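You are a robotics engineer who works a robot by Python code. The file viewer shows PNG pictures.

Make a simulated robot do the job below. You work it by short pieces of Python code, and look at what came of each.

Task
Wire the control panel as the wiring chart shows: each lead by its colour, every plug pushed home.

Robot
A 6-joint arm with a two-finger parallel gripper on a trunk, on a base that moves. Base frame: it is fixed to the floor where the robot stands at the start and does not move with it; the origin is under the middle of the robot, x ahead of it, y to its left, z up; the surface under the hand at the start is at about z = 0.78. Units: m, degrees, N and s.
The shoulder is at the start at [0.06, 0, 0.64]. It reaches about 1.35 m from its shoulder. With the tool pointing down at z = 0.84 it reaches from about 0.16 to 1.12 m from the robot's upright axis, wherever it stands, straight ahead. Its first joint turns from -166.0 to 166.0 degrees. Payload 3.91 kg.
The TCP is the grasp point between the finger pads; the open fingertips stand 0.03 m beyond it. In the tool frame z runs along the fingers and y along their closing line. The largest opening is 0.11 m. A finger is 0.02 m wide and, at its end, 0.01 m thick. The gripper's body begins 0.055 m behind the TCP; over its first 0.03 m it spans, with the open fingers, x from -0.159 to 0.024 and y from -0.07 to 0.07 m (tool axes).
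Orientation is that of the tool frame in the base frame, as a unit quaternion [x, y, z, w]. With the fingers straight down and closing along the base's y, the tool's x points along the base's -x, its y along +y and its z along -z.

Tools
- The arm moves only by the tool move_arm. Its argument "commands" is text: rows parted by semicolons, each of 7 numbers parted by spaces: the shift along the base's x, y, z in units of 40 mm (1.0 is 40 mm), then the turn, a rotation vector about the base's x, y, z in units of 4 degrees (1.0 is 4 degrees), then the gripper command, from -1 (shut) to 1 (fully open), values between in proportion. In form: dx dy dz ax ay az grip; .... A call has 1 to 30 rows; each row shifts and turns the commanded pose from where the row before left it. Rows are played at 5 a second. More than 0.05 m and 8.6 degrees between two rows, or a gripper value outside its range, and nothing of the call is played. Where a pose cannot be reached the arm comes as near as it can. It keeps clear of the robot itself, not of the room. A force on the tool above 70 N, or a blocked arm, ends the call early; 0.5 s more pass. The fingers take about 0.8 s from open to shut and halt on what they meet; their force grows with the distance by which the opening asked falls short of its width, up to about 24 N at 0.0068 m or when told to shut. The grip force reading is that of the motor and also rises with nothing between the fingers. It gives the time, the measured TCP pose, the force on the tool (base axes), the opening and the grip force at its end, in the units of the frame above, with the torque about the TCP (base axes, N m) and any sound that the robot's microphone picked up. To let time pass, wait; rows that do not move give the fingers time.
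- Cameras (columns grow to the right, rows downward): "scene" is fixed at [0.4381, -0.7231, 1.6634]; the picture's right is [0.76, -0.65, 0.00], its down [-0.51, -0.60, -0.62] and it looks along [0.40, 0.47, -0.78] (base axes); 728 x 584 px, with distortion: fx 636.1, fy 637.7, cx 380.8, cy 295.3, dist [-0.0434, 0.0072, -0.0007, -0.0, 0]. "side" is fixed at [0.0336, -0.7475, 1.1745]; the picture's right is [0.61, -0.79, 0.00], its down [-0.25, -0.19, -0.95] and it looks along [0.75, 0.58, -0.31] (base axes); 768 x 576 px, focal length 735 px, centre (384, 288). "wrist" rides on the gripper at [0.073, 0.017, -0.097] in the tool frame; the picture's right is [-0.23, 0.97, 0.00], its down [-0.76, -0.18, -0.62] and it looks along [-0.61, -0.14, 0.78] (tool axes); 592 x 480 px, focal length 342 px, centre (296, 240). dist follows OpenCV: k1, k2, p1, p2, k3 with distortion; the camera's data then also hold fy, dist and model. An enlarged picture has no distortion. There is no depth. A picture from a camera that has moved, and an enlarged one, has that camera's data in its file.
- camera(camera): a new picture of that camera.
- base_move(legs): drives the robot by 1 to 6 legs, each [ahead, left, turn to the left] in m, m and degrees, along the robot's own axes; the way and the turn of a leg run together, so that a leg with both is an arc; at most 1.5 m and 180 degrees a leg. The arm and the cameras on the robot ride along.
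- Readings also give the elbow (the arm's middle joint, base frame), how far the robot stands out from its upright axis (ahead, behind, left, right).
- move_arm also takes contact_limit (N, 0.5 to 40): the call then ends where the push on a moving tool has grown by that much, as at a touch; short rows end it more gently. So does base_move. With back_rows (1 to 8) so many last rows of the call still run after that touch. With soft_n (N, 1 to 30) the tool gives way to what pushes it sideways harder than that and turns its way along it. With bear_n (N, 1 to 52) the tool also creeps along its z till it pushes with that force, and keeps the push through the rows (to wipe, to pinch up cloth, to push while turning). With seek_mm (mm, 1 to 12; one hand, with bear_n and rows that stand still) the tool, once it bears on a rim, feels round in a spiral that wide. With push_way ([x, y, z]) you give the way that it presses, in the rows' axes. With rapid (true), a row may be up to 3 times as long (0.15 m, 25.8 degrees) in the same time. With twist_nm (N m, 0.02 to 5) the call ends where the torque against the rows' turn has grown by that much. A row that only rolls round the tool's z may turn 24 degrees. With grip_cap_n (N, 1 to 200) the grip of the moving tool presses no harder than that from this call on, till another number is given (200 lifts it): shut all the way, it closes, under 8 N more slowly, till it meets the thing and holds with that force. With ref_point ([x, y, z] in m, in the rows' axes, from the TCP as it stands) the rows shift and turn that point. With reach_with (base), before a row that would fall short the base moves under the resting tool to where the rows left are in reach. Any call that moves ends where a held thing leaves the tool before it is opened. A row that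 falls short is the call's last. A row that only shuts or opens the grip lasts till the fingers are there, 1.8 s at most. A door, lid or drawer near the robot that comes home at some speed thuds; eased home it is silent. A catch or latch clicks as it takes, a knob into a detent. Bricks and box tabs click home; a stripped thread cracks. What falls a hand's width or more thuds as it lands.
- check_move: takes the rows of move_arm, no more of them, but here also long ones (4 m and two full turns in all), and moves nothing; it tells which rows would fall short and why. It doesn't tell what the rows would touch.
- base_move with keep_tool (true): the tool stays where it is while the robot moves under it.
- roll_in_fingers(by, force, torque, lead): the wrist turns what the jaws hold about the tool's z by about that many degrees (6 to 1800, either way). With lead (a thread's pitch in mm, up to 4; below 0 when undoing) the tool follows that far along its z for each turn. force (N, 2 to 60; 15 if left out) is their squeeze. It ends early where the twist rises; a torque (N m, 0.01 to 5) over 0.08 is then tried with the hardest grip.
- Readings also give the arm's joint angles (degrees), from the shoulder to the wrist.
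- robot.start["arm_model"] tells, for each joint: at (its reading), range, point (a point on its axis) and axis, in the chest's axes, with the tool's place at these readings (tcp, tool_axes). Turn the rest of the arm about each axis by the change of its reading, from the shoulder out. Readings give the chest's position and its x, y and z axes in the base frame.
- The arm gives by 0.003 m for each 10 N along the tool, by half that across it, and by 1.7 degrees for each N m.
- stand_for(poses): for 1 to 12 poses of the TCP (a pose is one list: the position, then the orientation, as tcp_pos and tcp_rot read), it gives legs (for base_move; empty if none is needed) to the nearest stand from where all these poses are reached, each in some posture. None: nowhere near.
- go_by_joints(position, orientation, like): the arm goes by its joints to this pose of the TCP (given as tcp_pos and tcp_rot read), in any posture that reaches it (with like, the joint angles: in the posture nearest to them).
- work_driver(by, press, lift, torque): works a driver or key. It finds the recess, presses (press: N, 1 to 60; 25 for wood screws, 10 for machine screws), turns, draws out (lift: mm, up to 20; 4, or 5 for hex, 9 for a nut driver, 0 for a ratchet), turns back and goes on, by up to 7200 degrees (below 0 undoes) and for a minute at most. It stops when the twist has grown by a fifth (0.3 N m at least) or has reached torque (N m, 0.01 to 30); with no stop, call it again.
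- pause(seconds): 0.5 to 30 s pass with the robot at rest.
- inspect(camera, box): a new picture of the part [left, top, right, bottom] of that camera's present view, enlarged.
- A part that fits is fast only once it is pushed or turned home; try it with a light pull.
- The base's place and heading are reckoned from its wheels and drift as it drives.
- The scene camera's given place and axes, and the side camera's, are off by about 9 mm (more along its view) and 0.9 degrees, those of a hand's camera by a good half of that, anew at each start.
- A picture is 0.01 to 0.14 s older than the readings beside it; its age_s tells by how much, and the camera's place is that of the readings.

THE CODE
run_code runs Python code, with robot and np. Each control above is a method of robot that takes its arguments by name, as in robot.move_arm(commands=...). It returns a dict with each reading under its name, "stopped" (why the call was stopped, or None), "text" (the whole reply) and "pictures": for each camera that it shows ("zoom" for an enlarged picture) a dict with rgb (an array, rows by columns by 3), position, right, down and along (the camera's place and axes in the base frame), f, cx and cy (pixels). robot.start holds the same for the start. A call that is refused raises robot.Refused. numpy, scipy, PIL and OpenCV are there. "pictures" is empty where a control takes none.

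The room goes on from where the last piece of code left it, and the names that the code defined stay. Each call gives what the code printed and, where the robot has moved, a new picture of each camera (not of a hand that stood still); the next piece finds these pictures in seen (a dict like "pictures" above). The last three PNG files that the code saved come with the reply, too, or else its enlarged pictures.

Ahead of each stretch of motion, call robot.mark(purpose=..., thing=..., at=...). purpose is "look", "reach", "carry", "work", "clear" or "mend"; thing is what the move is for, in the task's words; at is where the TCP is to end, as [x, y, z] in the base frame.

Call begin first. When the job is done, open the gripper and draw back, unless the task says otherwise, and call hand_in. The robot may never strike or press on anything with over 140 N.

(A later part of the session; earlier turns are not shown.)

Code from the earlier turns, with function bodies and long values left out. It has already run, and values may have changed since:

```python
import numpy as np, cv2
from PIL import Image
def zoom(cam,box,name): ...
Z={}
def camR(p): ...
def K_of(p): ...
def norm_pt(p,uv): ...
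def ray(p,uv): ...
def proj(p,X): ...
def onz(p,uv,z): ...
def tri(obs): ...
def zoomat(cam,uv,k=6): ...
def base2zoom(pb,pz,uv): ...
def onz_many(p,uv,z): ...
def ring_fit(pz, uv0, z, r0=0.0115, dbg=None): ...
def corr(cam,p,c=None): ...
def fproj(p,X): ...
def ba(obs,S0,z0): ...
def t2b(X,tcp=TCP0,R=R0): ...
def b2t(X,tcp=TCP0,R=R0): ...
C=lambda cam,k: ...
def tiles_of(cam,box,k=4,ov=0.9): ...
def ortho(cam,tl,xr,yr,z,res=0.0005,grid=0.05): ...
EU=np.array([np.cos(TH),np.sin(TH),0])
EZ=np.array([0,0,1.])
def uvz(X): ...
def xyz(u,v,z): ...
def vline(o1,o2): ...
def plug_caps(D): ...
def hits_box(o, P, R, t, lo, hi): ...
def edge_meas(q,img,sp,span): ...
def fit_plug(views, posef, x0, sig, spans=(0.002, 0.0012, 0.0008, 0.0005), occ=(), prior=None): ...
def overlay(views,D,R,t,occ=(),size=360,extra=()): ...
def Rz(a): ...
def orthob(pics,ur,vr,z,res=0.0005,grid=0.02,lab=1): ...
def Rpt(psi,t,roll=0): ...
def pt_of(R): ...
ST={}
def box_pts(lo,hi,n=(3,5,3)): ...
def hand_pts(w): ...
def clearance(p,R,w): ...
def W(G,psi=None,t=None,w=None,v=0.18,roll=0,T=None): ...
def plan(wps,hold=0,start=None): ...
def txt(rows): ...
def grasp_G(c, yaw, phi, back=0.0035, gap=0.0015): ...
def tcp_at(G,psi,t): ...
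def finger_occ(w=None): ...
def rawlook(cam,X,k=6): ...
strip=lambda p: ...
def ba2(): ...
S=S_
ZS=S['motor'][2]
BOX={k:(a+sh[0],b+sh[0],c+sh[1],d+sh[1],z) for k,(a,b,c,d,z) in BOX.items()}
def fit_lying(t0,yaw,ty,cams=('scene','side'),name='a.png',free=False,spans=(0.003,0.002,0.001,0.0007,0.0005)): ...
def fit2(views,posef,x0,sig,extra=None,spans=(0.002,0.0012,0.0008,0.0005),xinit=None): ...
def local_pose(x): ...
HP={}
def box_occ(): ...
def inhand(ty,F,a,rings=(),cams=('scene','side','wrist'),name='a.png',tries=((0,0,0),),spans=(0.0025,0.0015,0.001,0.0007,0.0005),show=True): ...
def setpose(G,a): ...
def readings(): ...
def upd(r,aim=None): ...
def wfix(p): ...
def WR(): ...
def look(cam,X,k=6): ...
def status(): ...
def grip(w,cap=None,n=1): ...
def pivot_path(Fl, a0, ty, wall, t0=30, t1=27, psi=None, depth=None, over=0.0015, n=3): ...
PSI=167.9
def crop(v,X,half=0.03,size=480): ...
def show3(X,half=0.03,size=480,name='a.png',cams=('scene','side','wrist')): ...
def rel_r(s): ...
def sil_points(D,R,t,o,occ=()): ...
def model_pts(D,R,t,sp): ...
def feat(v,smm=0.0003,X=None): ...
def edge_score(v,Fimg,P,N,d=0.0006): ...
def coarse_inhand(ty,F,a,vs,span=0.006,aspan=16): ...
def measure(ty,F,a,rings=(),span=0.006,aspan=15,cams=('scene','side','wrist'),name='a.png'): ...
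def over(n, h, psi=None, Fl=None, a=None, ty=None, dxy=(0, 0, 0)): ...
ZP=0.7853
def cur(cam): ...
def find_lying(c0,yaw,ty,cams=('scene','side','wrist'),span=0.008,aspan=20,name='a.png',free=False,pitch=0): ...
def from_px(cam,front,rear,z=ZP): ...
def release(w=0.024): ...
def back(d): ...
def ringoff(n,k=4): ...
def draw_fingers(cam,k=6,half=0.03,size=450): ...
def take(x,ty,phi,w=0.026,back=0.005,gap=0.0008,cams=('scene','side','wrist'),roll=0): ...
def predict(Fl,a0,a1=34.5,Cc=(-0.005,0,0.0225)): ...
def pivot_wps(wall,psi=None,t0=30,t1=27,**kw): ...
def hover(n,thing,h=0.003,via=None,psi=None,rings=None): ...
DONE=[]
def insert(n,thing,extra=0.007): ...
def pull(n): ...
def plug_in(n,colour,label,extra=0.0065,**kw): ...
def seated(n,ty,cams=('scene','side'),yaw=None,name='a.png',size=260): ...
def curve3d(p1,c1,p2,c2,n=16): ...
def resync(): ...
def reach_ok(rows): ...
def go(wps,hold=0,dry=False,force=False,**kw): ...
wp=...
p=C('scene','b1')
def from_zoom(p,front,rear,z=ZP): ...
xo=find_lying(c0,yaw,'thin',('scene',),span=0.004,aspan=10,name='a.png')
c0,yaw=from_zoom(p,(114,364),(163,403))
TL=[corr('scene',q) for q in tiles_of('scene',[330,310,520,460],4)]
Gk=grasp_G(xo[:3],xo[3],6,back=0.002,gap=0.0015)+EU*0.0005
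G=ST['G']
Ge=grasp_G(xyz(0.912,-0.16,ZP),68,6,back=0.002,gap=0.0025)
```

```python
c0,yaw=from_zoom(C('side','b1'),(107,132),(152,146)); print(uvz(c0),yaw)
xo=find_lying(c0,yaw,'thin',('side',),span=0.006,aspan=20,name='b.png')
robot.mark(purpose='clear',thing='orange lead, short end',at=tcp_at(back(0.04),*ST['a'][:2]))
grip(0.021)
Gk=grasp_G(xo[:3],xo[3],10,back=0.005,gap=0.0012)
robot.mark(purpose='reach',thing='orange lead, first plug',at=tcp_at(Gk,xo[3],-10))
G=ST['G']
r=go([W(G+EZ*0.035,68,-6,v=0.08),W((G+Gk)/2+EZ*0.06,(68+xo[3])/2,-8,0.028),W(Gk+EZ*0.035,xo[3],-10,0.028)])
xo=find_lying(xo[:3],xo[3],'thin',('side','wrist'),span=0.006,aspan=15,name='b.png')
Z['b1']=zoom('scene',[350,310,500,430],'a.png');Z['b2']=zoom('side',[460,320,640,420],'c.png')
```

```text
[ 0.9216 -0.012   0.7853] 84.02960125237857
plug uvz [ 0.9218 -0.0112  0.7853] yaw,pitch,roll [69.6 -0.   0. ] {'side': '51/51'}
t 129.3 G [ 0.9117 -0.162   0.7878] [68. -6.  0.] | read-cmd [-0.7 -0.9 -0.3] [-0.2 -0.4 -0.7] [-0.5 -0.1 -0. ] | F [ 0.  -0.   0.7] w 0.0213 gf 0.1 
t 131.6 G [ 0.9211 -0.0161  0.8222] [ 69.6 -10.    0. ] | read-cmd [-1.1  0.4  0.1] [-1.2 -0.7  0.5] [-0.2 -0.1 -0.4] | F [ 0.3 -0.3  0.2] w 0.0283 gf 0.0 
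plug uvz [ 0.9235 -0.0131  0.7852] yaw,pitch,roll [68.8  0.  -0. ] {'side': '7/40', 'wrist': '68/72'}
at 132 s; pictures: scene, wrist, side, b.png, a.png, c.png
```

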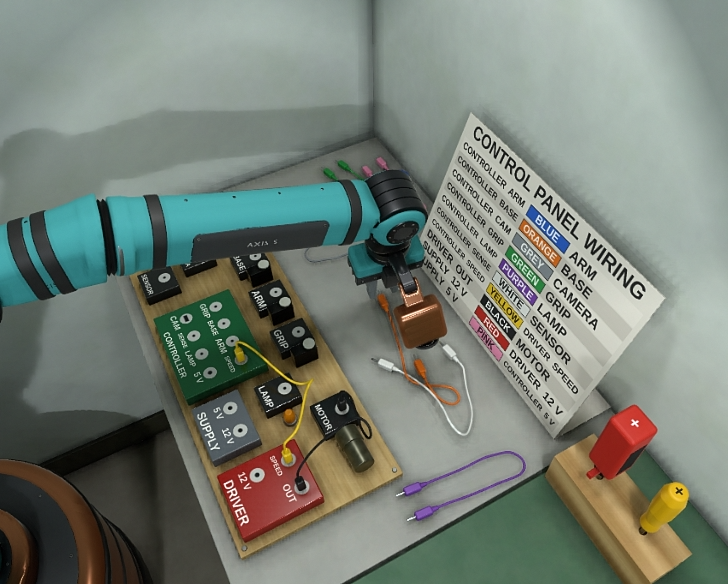

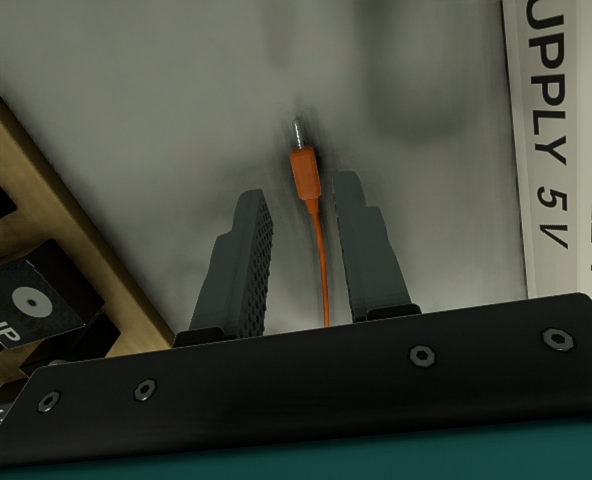

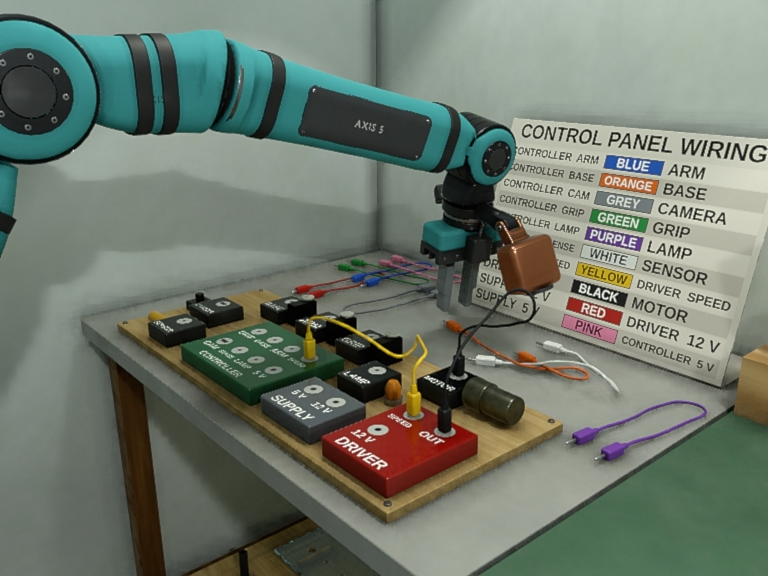

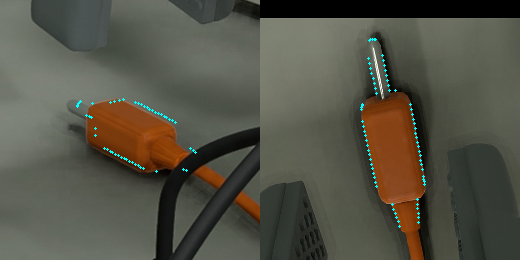

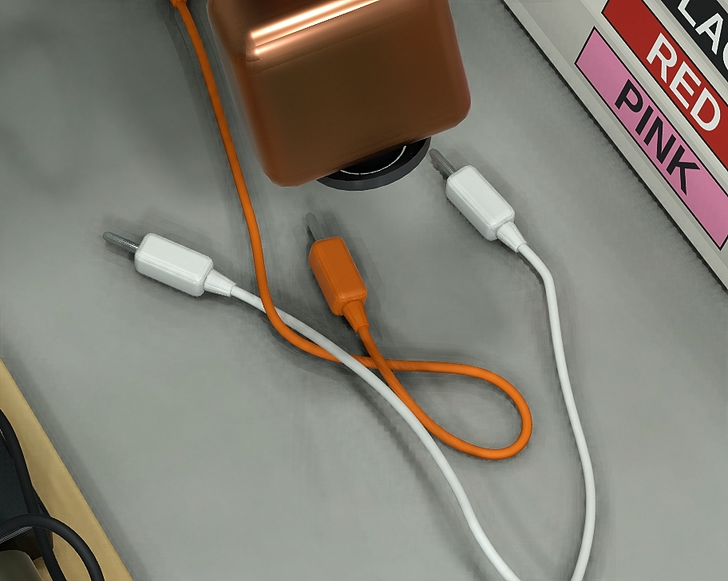

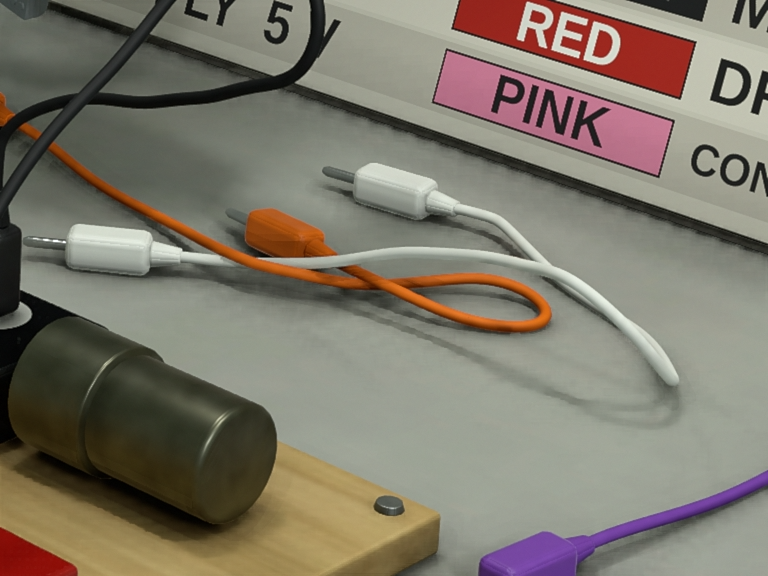

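```python
xh=take(xo,'thin',10,gap=0.0014,cams=('side','wrist'))
G=ST['G']; Ge=xyz(0.825,-0.10,0.99)
robot.mark(purpose='carry',thing='orange lead, off the white one',at=tcp_at(Ge,140,10))
r=go([W(G+xyz(-0.01,-0.015,0.05),78,-8,v=0.09),W(xyz(0.85,-0.08,0.91),110,0,v=0.09),W(Ge,140,10,v=0.08)])
Z['b1']=zoom('scene',[330,290,510,440],'b.png');Z['b2']=zoom('side',[420,220,640,420],'c.png')
```

```text
t 132.8 G [ 0.9227 -0.018   0.7872] [ 68.8 -10.    0. ] | read-cmd [-1.4  1.3 -0.8] [-1.3 -0.5 -0.1] [-0.3 -0.3 -0.2] | F [0.3 0.1 0.3] w 0.0266 gf 0.0 
t 134.2 G [ 0.9227 -0.018   0.7872] [ 68.8 -10.    0. ] | read-cmd [-1.   1.  -1.1] [-0.9 -0.8 -0.4] [-0.2 -0.3 -0.3] | F [ 0.1 -0.1  0. ] w 0.0114 gf 8.6 
  expected F [16.9  0.  30.3]
  inhand F [16.48 -0.17 31.06] a,yaw,roll [79.7  0.5 -0.6] dp [-0.32  0.16 -0.33] {'side': '6/7', 'wrist': '31/35'} sd [0.34 0.78] 1.08
  tip uvz [0.9271 0.0124 0.7839] axis [ 0.1645  0.9864 -0.0051] finger gap mm 6.6 g 17.3
t 138.1 G [ 0.825 -0.1    0.99 ] [140.  10.   0.] | read-cmd [-0.9  1.4  0.4] [-1.4 -1.7  0.8] [-0.2 -0.  -0.5] | F [-0.3  1.  -0.1] w 0.0113 gf 8.6
at 138 s; pictures: scene, wrist, side, a.png, b.png, c.png
```

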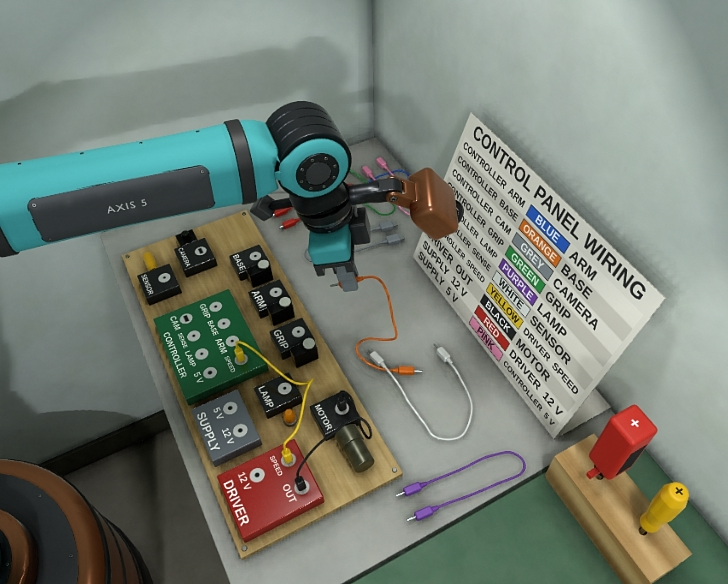

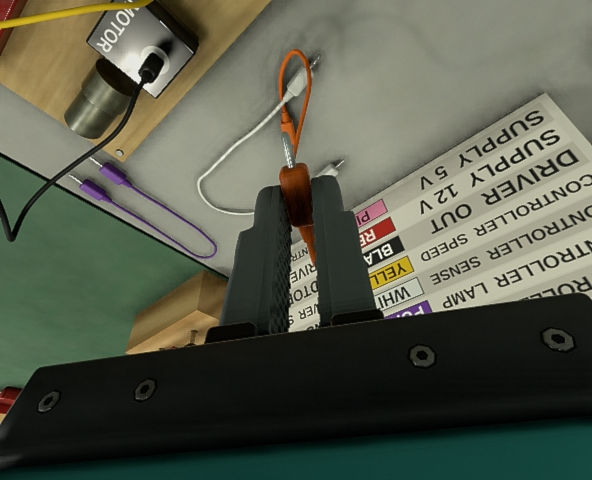

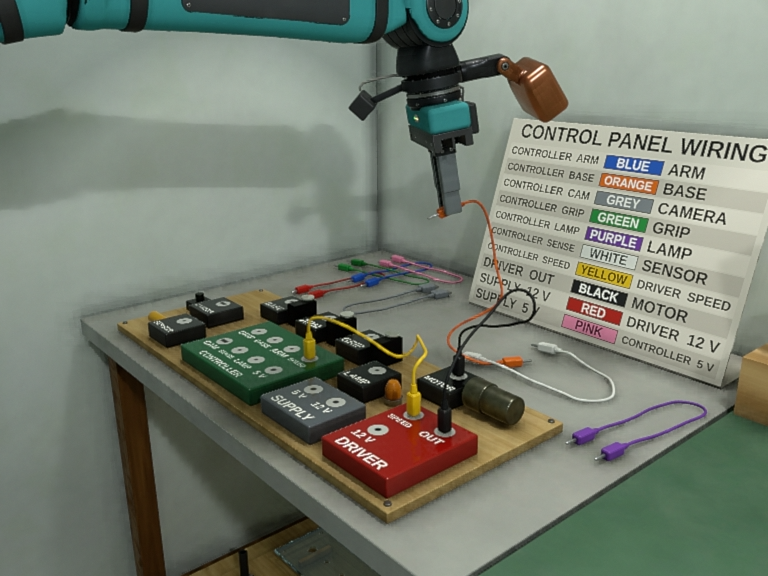

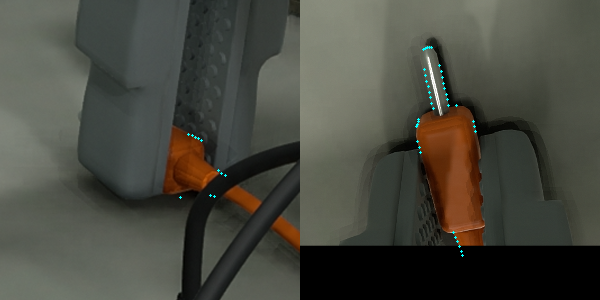

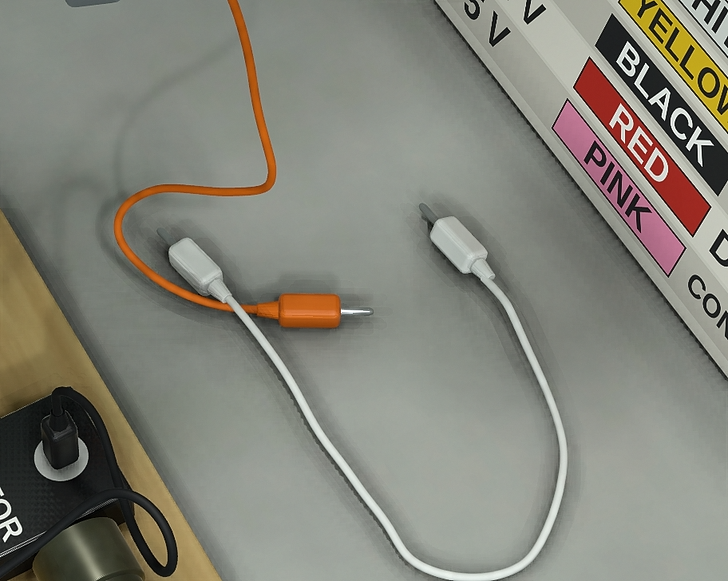

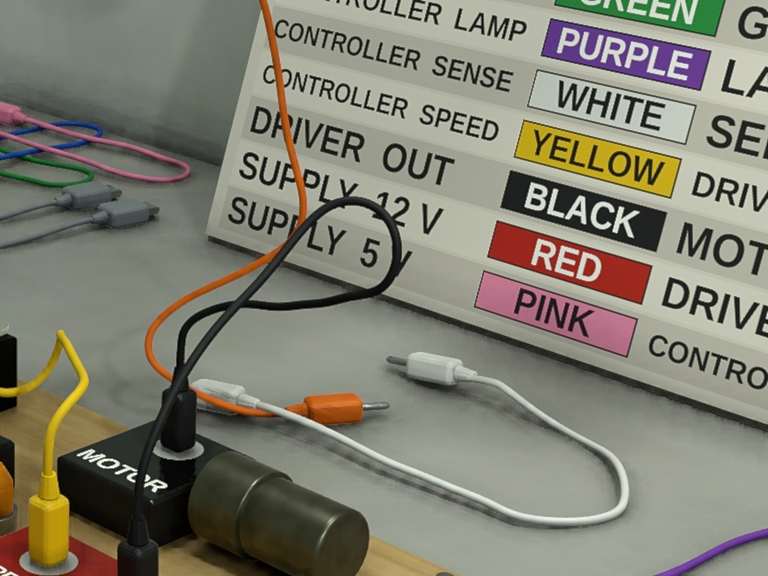

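```python
Ge=xyz(0.835,0.08,1.10)
robot.mark(purpose='carry',thing='orange lead, toward BASE',at=tcp_at(Ge,160,22))
r=go([W(xyz(0.82,-0.04,1.075),150,17,v=0.09),W(Ge,160,22,v=0.09)])
Z['b1']=zoom('scene',[300,250,500,430],'b.png')
```

```text
t 142.3 G [0.835 0.08  1.1  ] [160.  22.   0.] | read-cmd [-1.3  1.1  0.5] [-2.  -0.3  1.2] [ 0.  -0.4 -0.5] | F [0.3 0.3 0.2] w 0.0113 gf 8.7
at 142 s; pictures: scene, wrist, side, b.png
```

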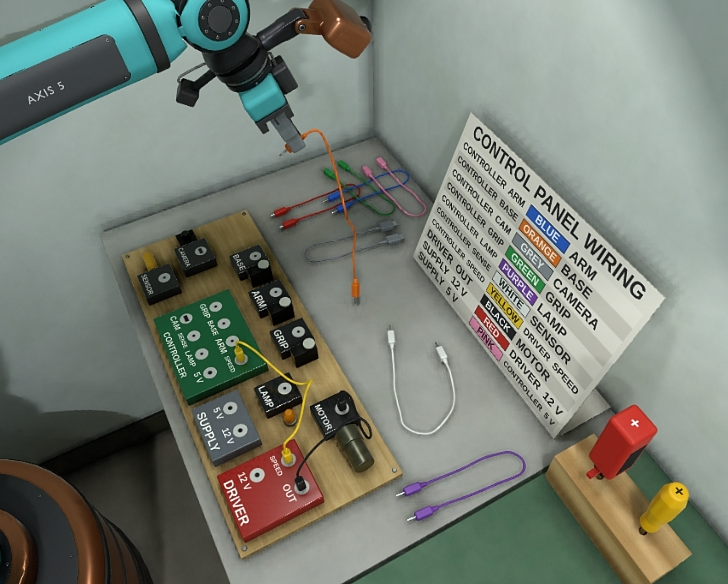

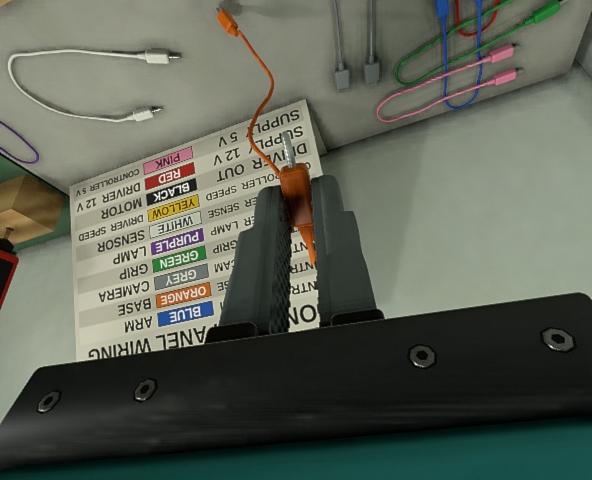

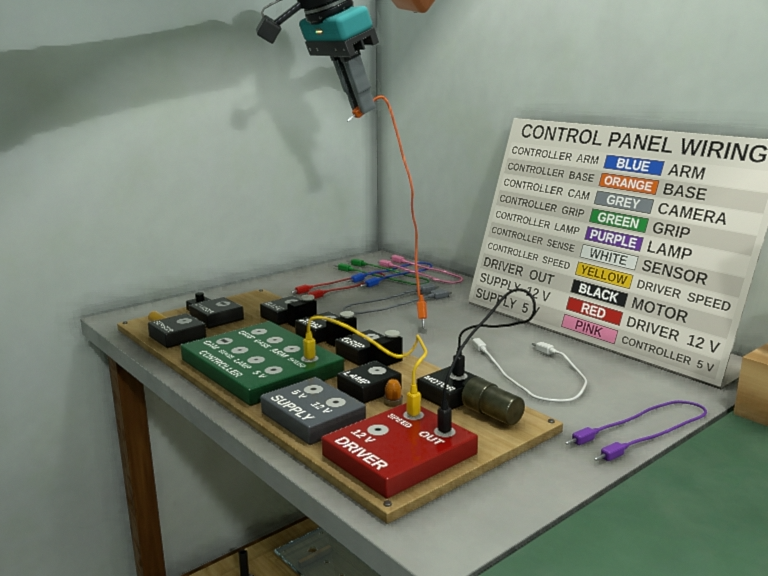

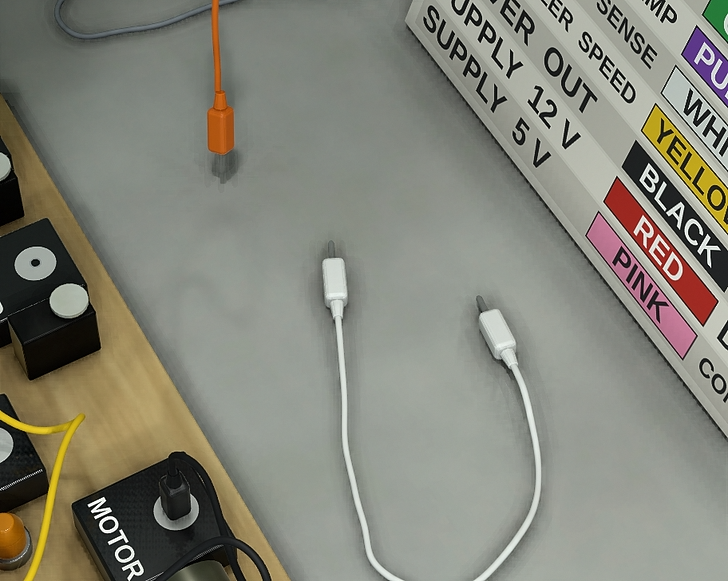

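```python
xh=measure('thin',[0.017,0,0.030],80,span=0.002,aspan=5,name='b.png')
pw_,pv,h=pivot_wps(xyz(BOX['base'][1],0.172,ZS))
wp=[W(xyz(0.835,0.15,0.97),166,28),W(pv[0][0]-h*0.01+EZ*0.025,PSI,30,v=0.14)]+pw_
robot.mark(purpose='carry',thing='orange lead, first plug: tip it upright on the way to BASE',at=tcp_at(pv[-1][0],PSI,27))
r=go(wp)
Fp,ap=predict(HP['Fl'],HP['a'],33); print(Fp)
xh=measure('thin',Fp,ap,['base'],span=0.004,aspan=10)
```

```text
coarse [((37.6), (18.5), (28.0), 80.0), ((32.4), (17.8), (28.7), 77.5), ((31.1), (18.5), (28.0), 82.5)]
  inhand F [18.05  0.25 28.15] a,yaw,roll [80.1  0.2  0. ] dp [-0.86  0.78 -0.83] {'scene': '30/34', 'side': '38/40', 'wrist': '30/39'} sd [0.25 0.61] 0.29
  tip uvz [0.8074 0.0847 1.0826] axis [-0.8409  0.1181 -0.5282] finger gap mm 7.6 g 18.3
t 151.1 G [0.7778 0.172  0.8371] [167.9  27.    0. ] | read-cmd [-2.2  0.8  0.5] [-2.2 -0.2  0.6] [-0.2 -0.1 -0.4] | F [ 0.9 -0.4 -0.6] w 0.0115 gf 6.1 
[0.0065 0.0003 0.0432]
  coarse [((23.2), (7.4), (40.6), 33.0), ((23.0), (8.1), (40.6), 35.5), ((22.1), (7.4), (42.0), 30.5)]
  ring base [ 2.28 -2.2   0.  ] 10.52 90 True
  inhand F [ 5.79  0.26 41.27] a,yaw,roll [32.6 -0.1  0.7] dp [-0.91  1.89 -1.18] {'scene': '12/12', 'side': '14/14', 'wrist': '32/33'} sd [0.28 0.61] 0.27
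  tip uvz [0.7777 0.1741 0.8056] axis [-0.0982 -0.0017 -0.9952] finger gap mm 7.2 g 16.7
at 151 s; pictures: scene, wrist, side, b.png, a.png
```

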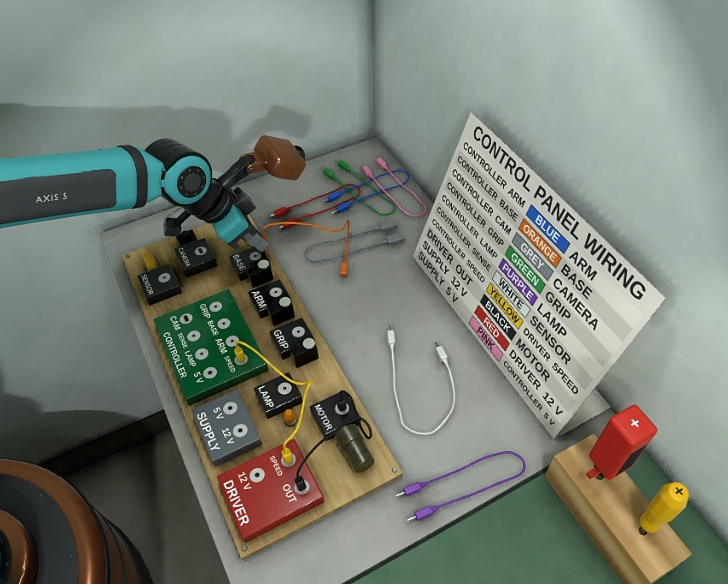

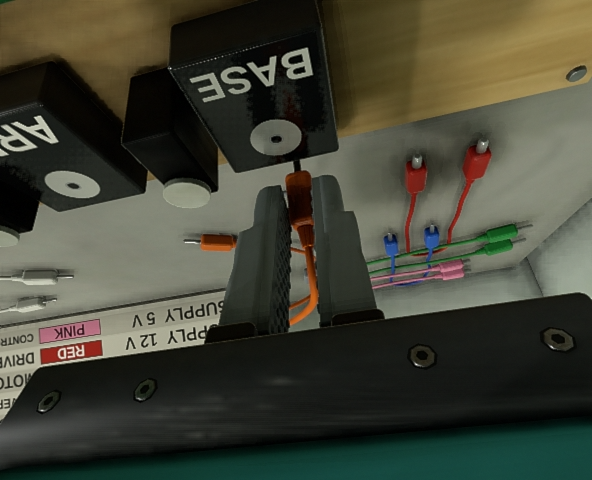

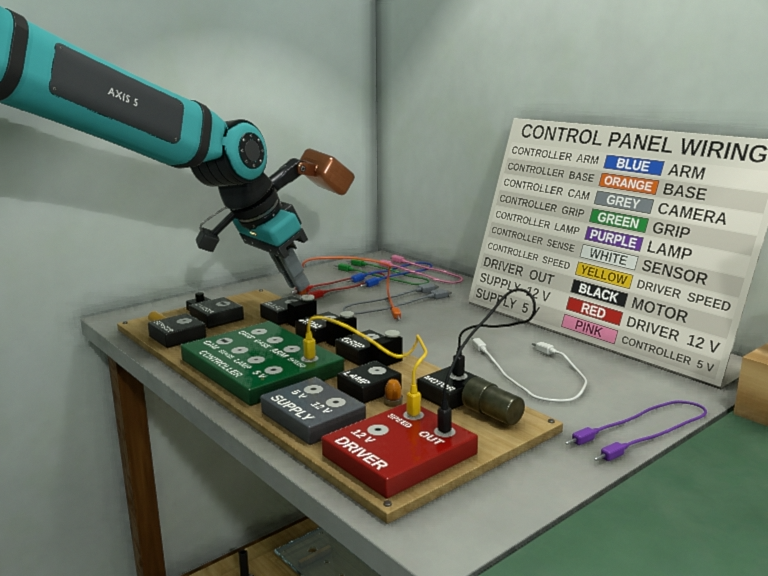

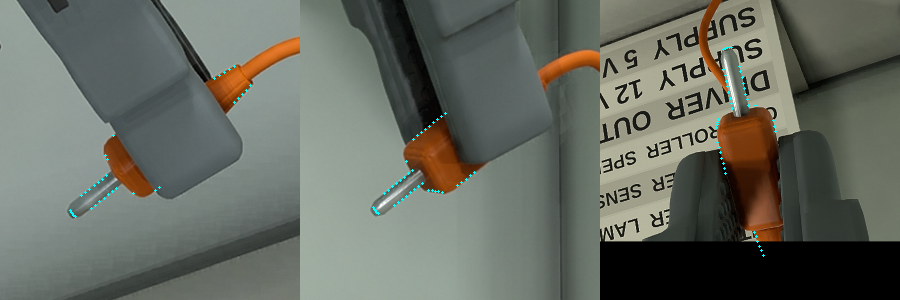

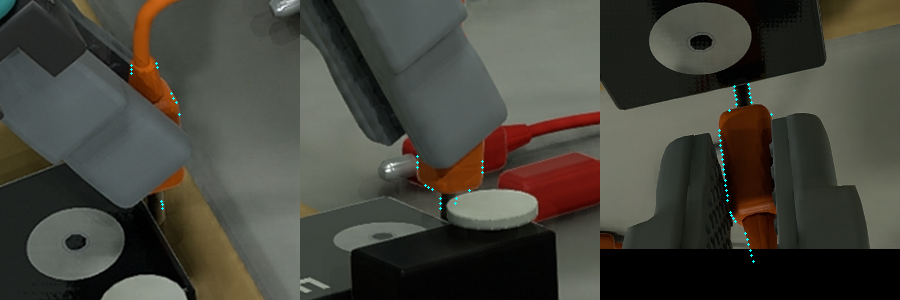

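```python
v=look('scene',S['base']); u,c,rr,med,k=ring_fit(v,fproj(v,S['base']),ZS,r0=0.0105); print('base ring by scene',np.round(uvz(c-S['base'])*1000,2),rr,k)
if k>70: S['base']=c
def fold():
    setpose(ST['G']+HP['dp'],ST['a']); HP['dp']=np.zeros(3)
def hover(n,thing,h=0.0045,via=None,psi=None,rings=None,cams=('scene','side','wrist')):
    fold(); psi=ST['a'][0] if psi is None else psi
    a=HP['a']+0.7; Gt=over(n,h,psi,a=a); G=ST['G']
    robot.mark(purpose='carry',thing=thing,at=tcp_at(Gt,psi,a))
    hb=-Rz(ST['a'][0])[:,0]
    wp=[W(np.r_[(G+hb*0.001)[:2],Gt[2]],None,a-2,v=0.04)]+(via(Gt,a) if via else [])+[W(Gt,psi,a,v=0.05)]
    go(wp,grip_cap_n=200)
    F0=HP['Fl'].copy()
    inhand(HP['ty'],HP['Fl'],HP['a'],[n] if rings is None else rings,cams=cams,spans=(0.0013,0.0009,0.0006,0.0005))
    e=HP['tipw']-S[n]; print('tip-socket',np.round(uvz(e)*1000,2),'F moved',np.round((HP['Fl']-F0)*1000,1)); return e
r=plug_in('base','orange','BASE')
```

```text
base ring by scene [-0.02  0.16  0.  ] 0.010556054039980061 90
t 152.7 G [0.7545 0.1693 0.8477] [167.9  33.3   0. ] | read-cmd [-0.  -2.5  0.5] [-1.  -2.3  1.9] [-0.  -0.5 -0.4] | F [-0.1  0.6 -0.2] w 0.0109 gf 23.9 
  ring base [-0.33  0.56  0.  ] 10.47 85 True
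  inhand F [ 5.65  0.1  42.67] a,yaw,roll [32.2 -0.   0.8] dp [ 0.07 -0.52  0.21] {'scene': '23/23', 'side': '23/28', 'wrist': '28/29'} sd [0.27 0.62] 0.17
  tip uvz [0.7597 0.1689 0.8168] axis [ 0.0193  0.     -0.9998] finger gap mm 8.4 g 17.8
tip-socket [ 1.22 -0.67  3.62] F moved [-0.1 -0.2  1.4]
t 155.4 G [0.7533 0.17   0.8242] [167.9  33.3   0. ] | read-cmd [ 0.1 -1.5  7.7] [ 0.5 -2.5  7.4] [-0.1  0.4 -0.3] | F [ 2.8  0.1 14. ] w 0.0109 gf 24.2 
    heard: snap
t 156.5 G [0.7533 0.17   0.8315] [167.9  33.3   0. ] | read-cmd [ 0.1 -1.4 -0.3] [ 0.7 -2.4  0.2] [-0.1 -0.2 -0.4] | F [ 2.3  0.4 -1. ] w 0.0109 gf 24.6
at 157 s; pictures: scene, wrist, side, a.png, b.png
```

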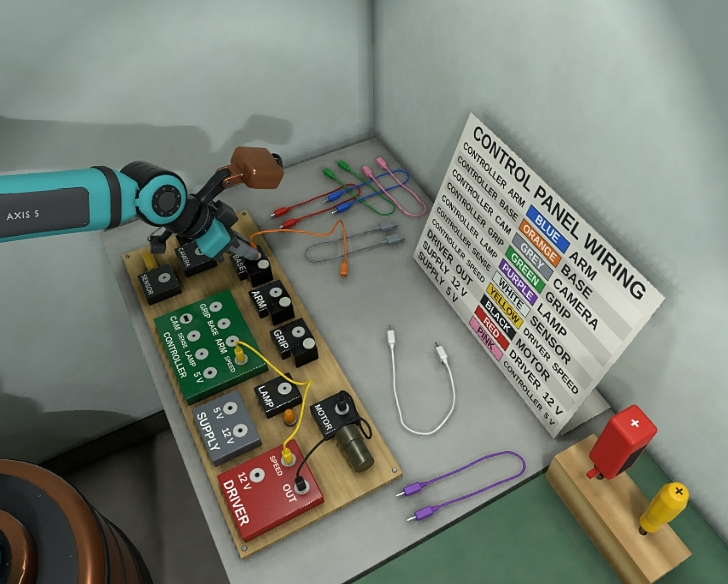

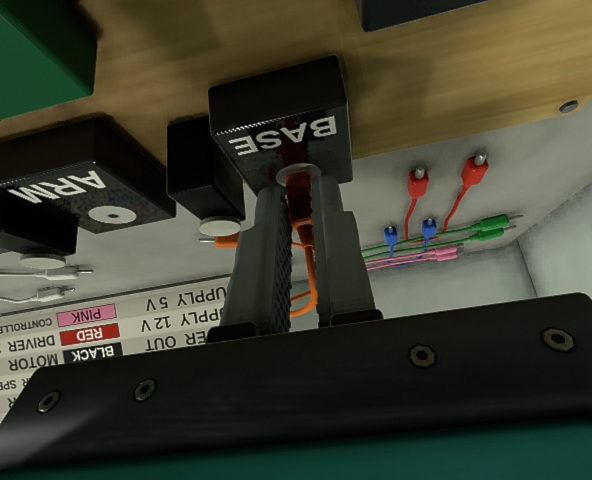

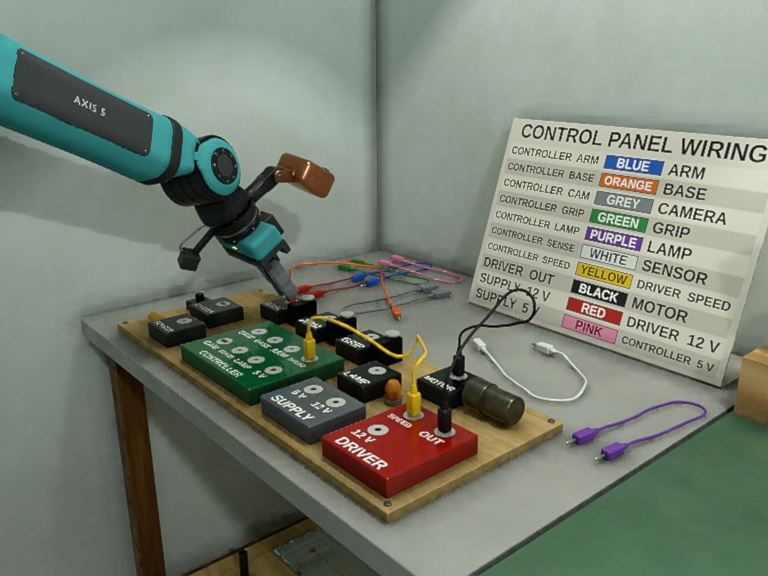

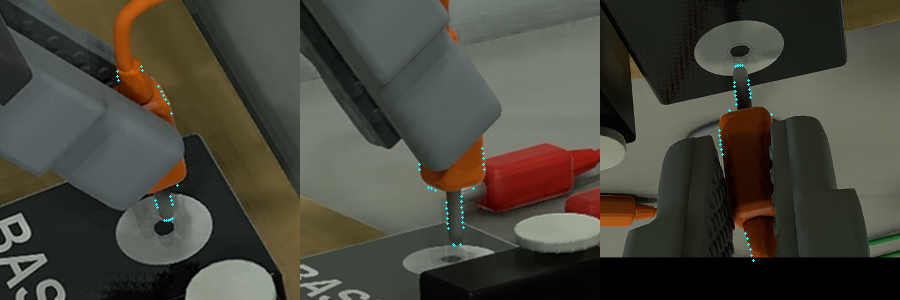

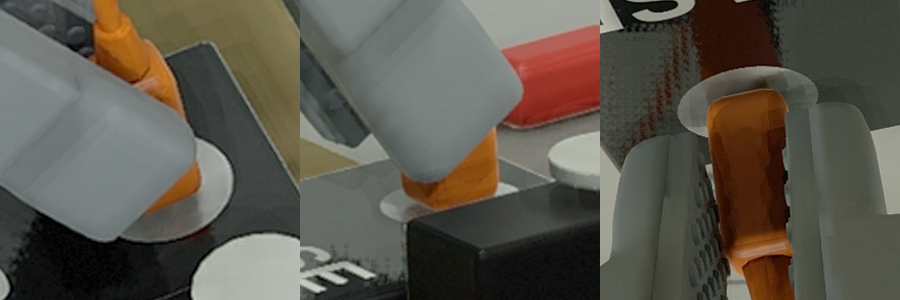

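```python
def pull(n):
    F=ST['r'].get('mean force',ST['r']['wrist_force'])[2]
    r=go([W(ST['G']+EZ*(F+3.0)*0.00047,v=0.025)],hold=3)
    if r['mean force'][2]>-1.3: r=go([W(ST['G']+EZ*0.0007,v=0.02)],hold=2)
    if r['mean force'][2]<-1.3: DONE.append(n); print('HOLDS',n)
    return r
r=go([W(ST['G']+EZ*0.0007,v=0.02)],hold=2)
if r['mean force'][2]<-1.3: DONE.append('base')
c0,yaw=from_px('scene',(343.5,274),(344,262)); print(uvz(c0),yaw)
xo=find_lying(c0,yaw,'thin',('scene',),span=0.006,aspan=15,name=None)
xo=find_lying(xo[:3],xo[3],'thin',('scene','side','wrist'),span=0.001,aspan=2.5,free=True,pitch=8)
Z['b1']=zoom('scene',[250,190,410,300],'b.png')
```

```text
t 157.4 G [0.7533 0.17   0.8322] [167.9  33.3   0. ] | read-cmd [-0.2 -1.6 -0.4] [-0.  -3.3 -0.8] [ 0.  -0.4 -0.3] | F [ 1.9  0.6 -4.4] w 0.0109 gf 24.3 
[0.8957 0.0903 0.7853] 229.54016645804322
plug uvz [0.8939 0.0855 0.7853] yaw,pitch,roll [227.2  -0.   -0. ] {'scene': '67/67'}
plug uvz [0.8944 0.0861 0.7848] yaw,pitch,roll [227.2   1.2  -3.3] {'scene': '66/69', 'side': '54/59', 'wrist': '17/25'}
at 157 s; pictures: scene, wrist, side, a.png, b.png
```

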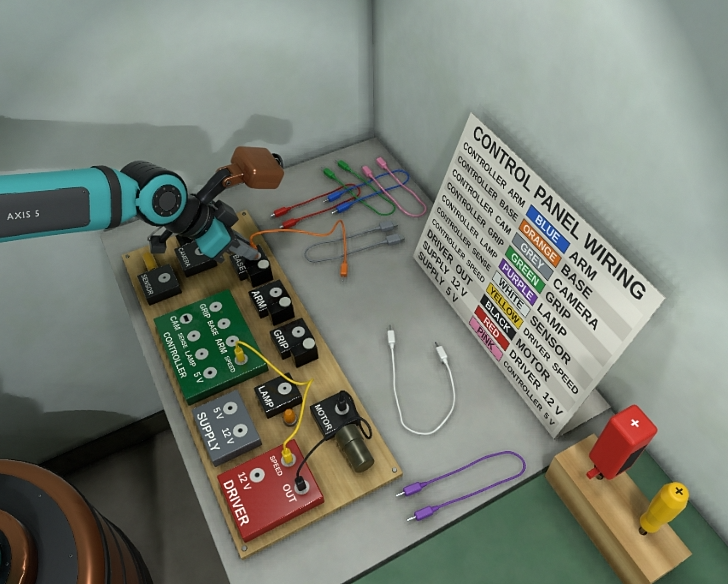

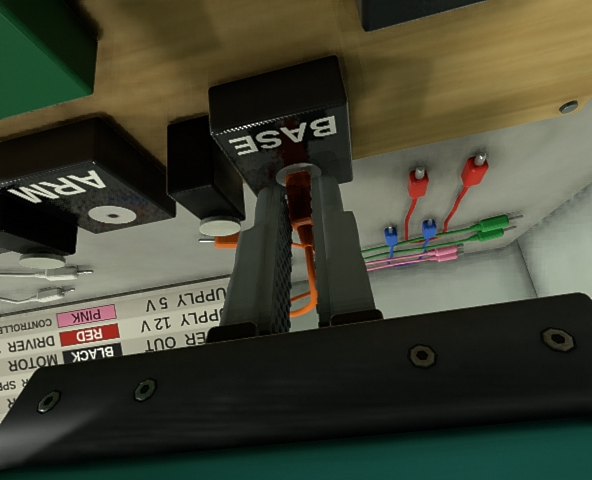

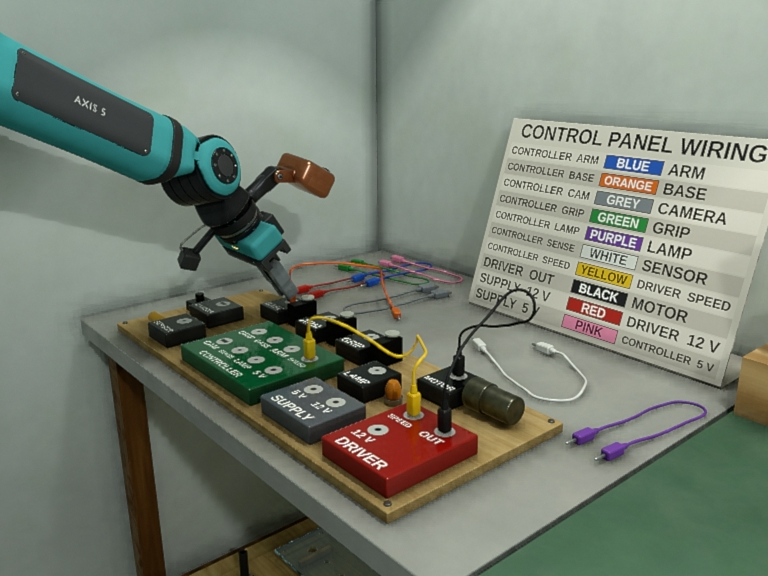

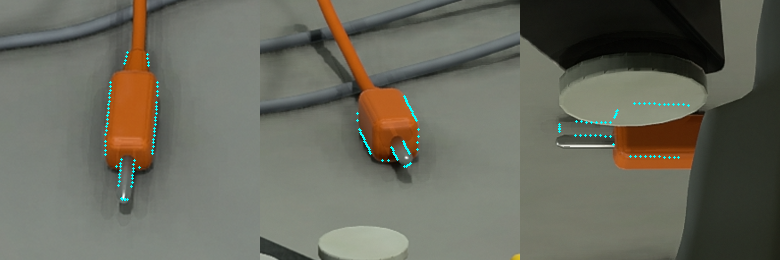

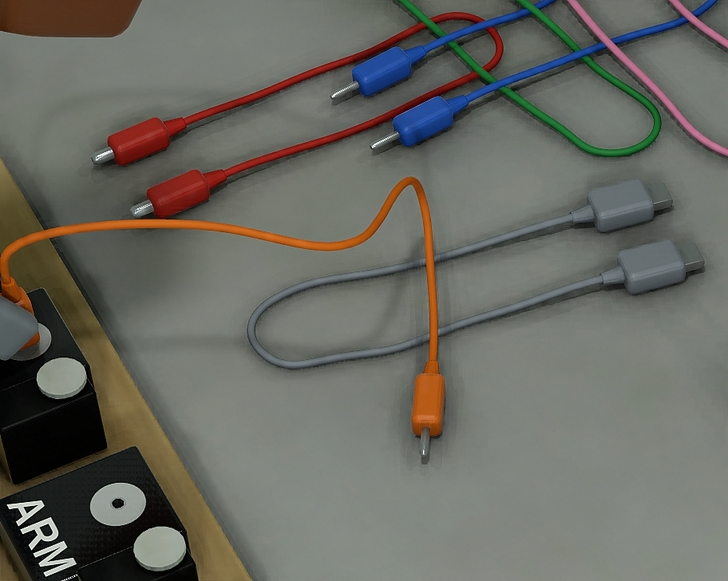

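```python
robot.mark(purpose='clear',thing='orange plug in BASE',at=tcp_at(back(0.035),*ST['a'][:2]))
release()
Gk=grasp_G(np.r_[xo[:2],ZP],xo[3],10,back=0.005,gap=0.001)
robot.mark(purpose='reach',thing='orange lead, second plug',at=tcp_at(Gk,xo[3],-10))
wp=[W(back(0.035),v=0.08),W(xyz(0.77,0.105,0.895),185,20,0.028),W(xyz(0.865,0.08,0.865),218,-2),W(Gk+EZ*0.032,xo[3],-10,0.028)]
r=go(wp)
xo=find_lying(xo[:3]+EZ*0.001,xo[3],'thin',span=0.004,aspan=7.5,free=True,pitch=6)
```

```text
t 158.3 G [0.7533 0.17   0.8312] [167.9  33.3   0. ] | read-cmd [-0.4 -1.1  1. ] [-0.6 -2.7  1.4] [-0.  -0.4 -0.4] | F [-0.7  0.   0.5] w 0.0239 gf 0.1 
t 162.3 G [0.8969 0.0904 0.819 ] [227.2 -10.    0. ] | read-cmd [-0.6 -3.1  1.8] [-1.9 -3.2  2. ] [-0.5 -0.  -0.2] | F [-0.1  0.2 -0.1] w 0.028 gf 0.1 
plug uvz [0.8942 0.0859 0.7852] yaw,pitch,roll [227.2   0.8  -4.9] {'scene': '69/69', 'side': '59/59', 'wrist': '52/66'}
at 162 s; pictures: scene, wrist, side, a.png
```

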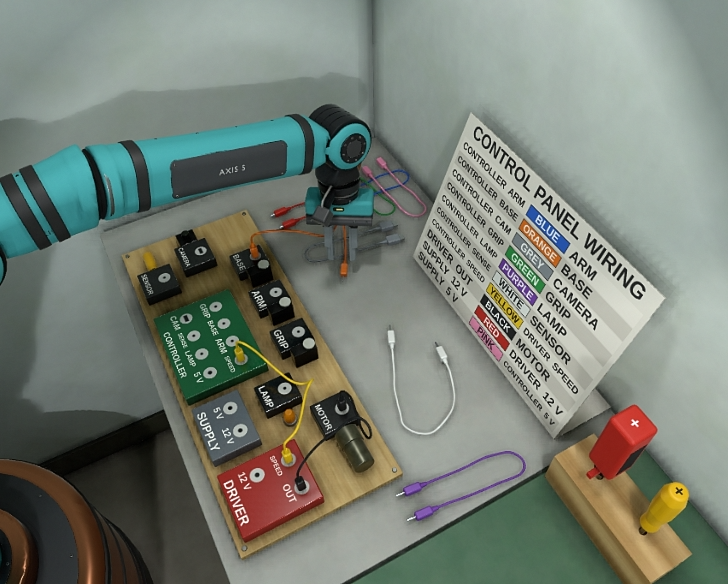

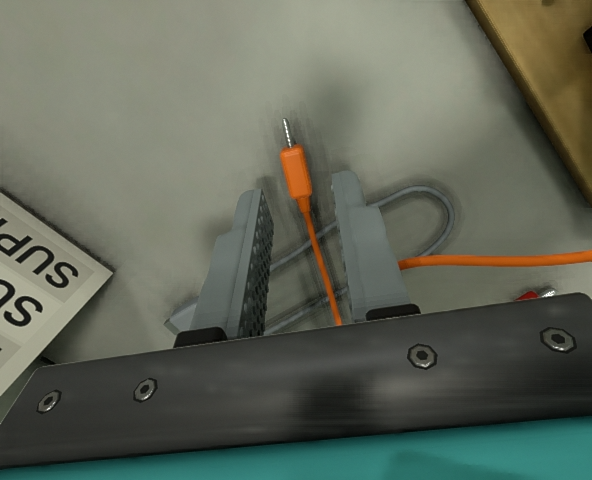

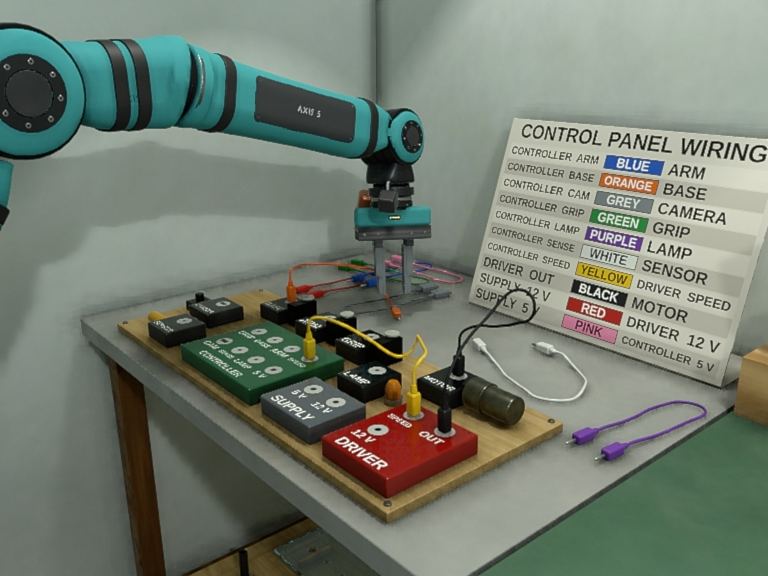

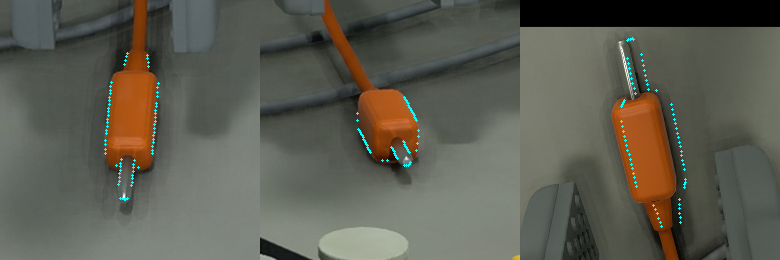

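```python
xx=xo.copy(); xx[2]=ZP; xx[:3]-=ST['R'][:,1]*0.0015
xh=take(xx,'thin',10,w=0.021,back=0.0045,gap=0.001)
pw_,pv,h=pivot_wps(xyz(BOX['ctl'][1],0.070,ZS))
G=ST['G']
wp=[W(G+xyz(-0.006,-0.002,0.035),222,-3,v=0.1),W(xyz(0.81,0.075,0.875),195,14),W(pv[0][0]-h*0.010+EZ*0.024,PSI+1,29,v=0.12)]+pw_
robot.mark(purpose='carry',thing='orange lead, second plug: tip it upright on the way to CONTROLLER BASE',at=tcp_at(pv[-1][0],PSI,27))
if ST['r']['grip_width']>0.009:
    r=go(wp)
    Fp,ap=predict(HP['Fl'],HP['a'],33)
    xh=measure('thin',Fp,ap,['cbase'],span=0.004,aspan=10)
```

```text
t 163.5 G [0.8978 0.089  0.787 ] [227.2 -10.    0. ] | read-cmd [-1.7 -2.1  1.6] [-0.2 -3.9  1.9] [-0.5 -0.1 -0.4] | F [-0.5  0.4 -0.7] w 0.0215 gf 0.1 
t 164.4 G [0.8978 0.089  0.787 ] [227.2 -10.    0. ] | read-cmd [-1.8 -1.3  1. ] [ 0.1 -1.7  2.9] [-0.4 -0.2 -0.6] | F [-0.2 -0.1  0. ] w 0.0113 gf 5.0 
  expected F [16.5  0.  29.8]
  inhand F [17.16  0.11 29.79] a,yaw,roll [80.7  0.4 -0.2] dp [-1.03  1.13 -0.1 ] {'scene': '40/40', 'side': '50/51', 'wrist': '36/36'} sd [0.26 0.61] 0.45
  tip uvz [0.8808 0.0635 0.7855] axis [-0.5145 -0.8574  0.0125] finger gap mm 7.0 g 17.7
t 169.4 G [0.6898 0.07   0.8365] [167.9  27.    0. ] | read-cmd [ 0.4 -1.5 -0.4] [ 0.4 -1.5  1.9] [-0.  -0.3 -0.4] | F [ 2.4 -0.5  0.3] w 0.0113 gf 7.3 
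  coarse [((29.1), (4.7), (44.0), 33.0), ((28.1), (4.7), (43.3), 35.5), ((24.6), (5.4), (42.6), 38.0)]
  ring cbase [-0.11  0.81  0.  ] 10.52 90 True
  inhand F [ 4.81  0.05 43.41] a,yaw,roll [33.7  0.1 -0.2] dp [-0.14 -0.7   0.28] {'scene': '16/16', 'side': '17/17', 'wrist': '19/19'} sd [0.23 0.63] 0.23
  tip uvz [0.6921 0.0694 0.805 ] axis [-0.1161  0.0017 -0.9932] finger gap mm 8.3 g 17.8
at 170 s; pictures: scene, wrist, side, a.png
```

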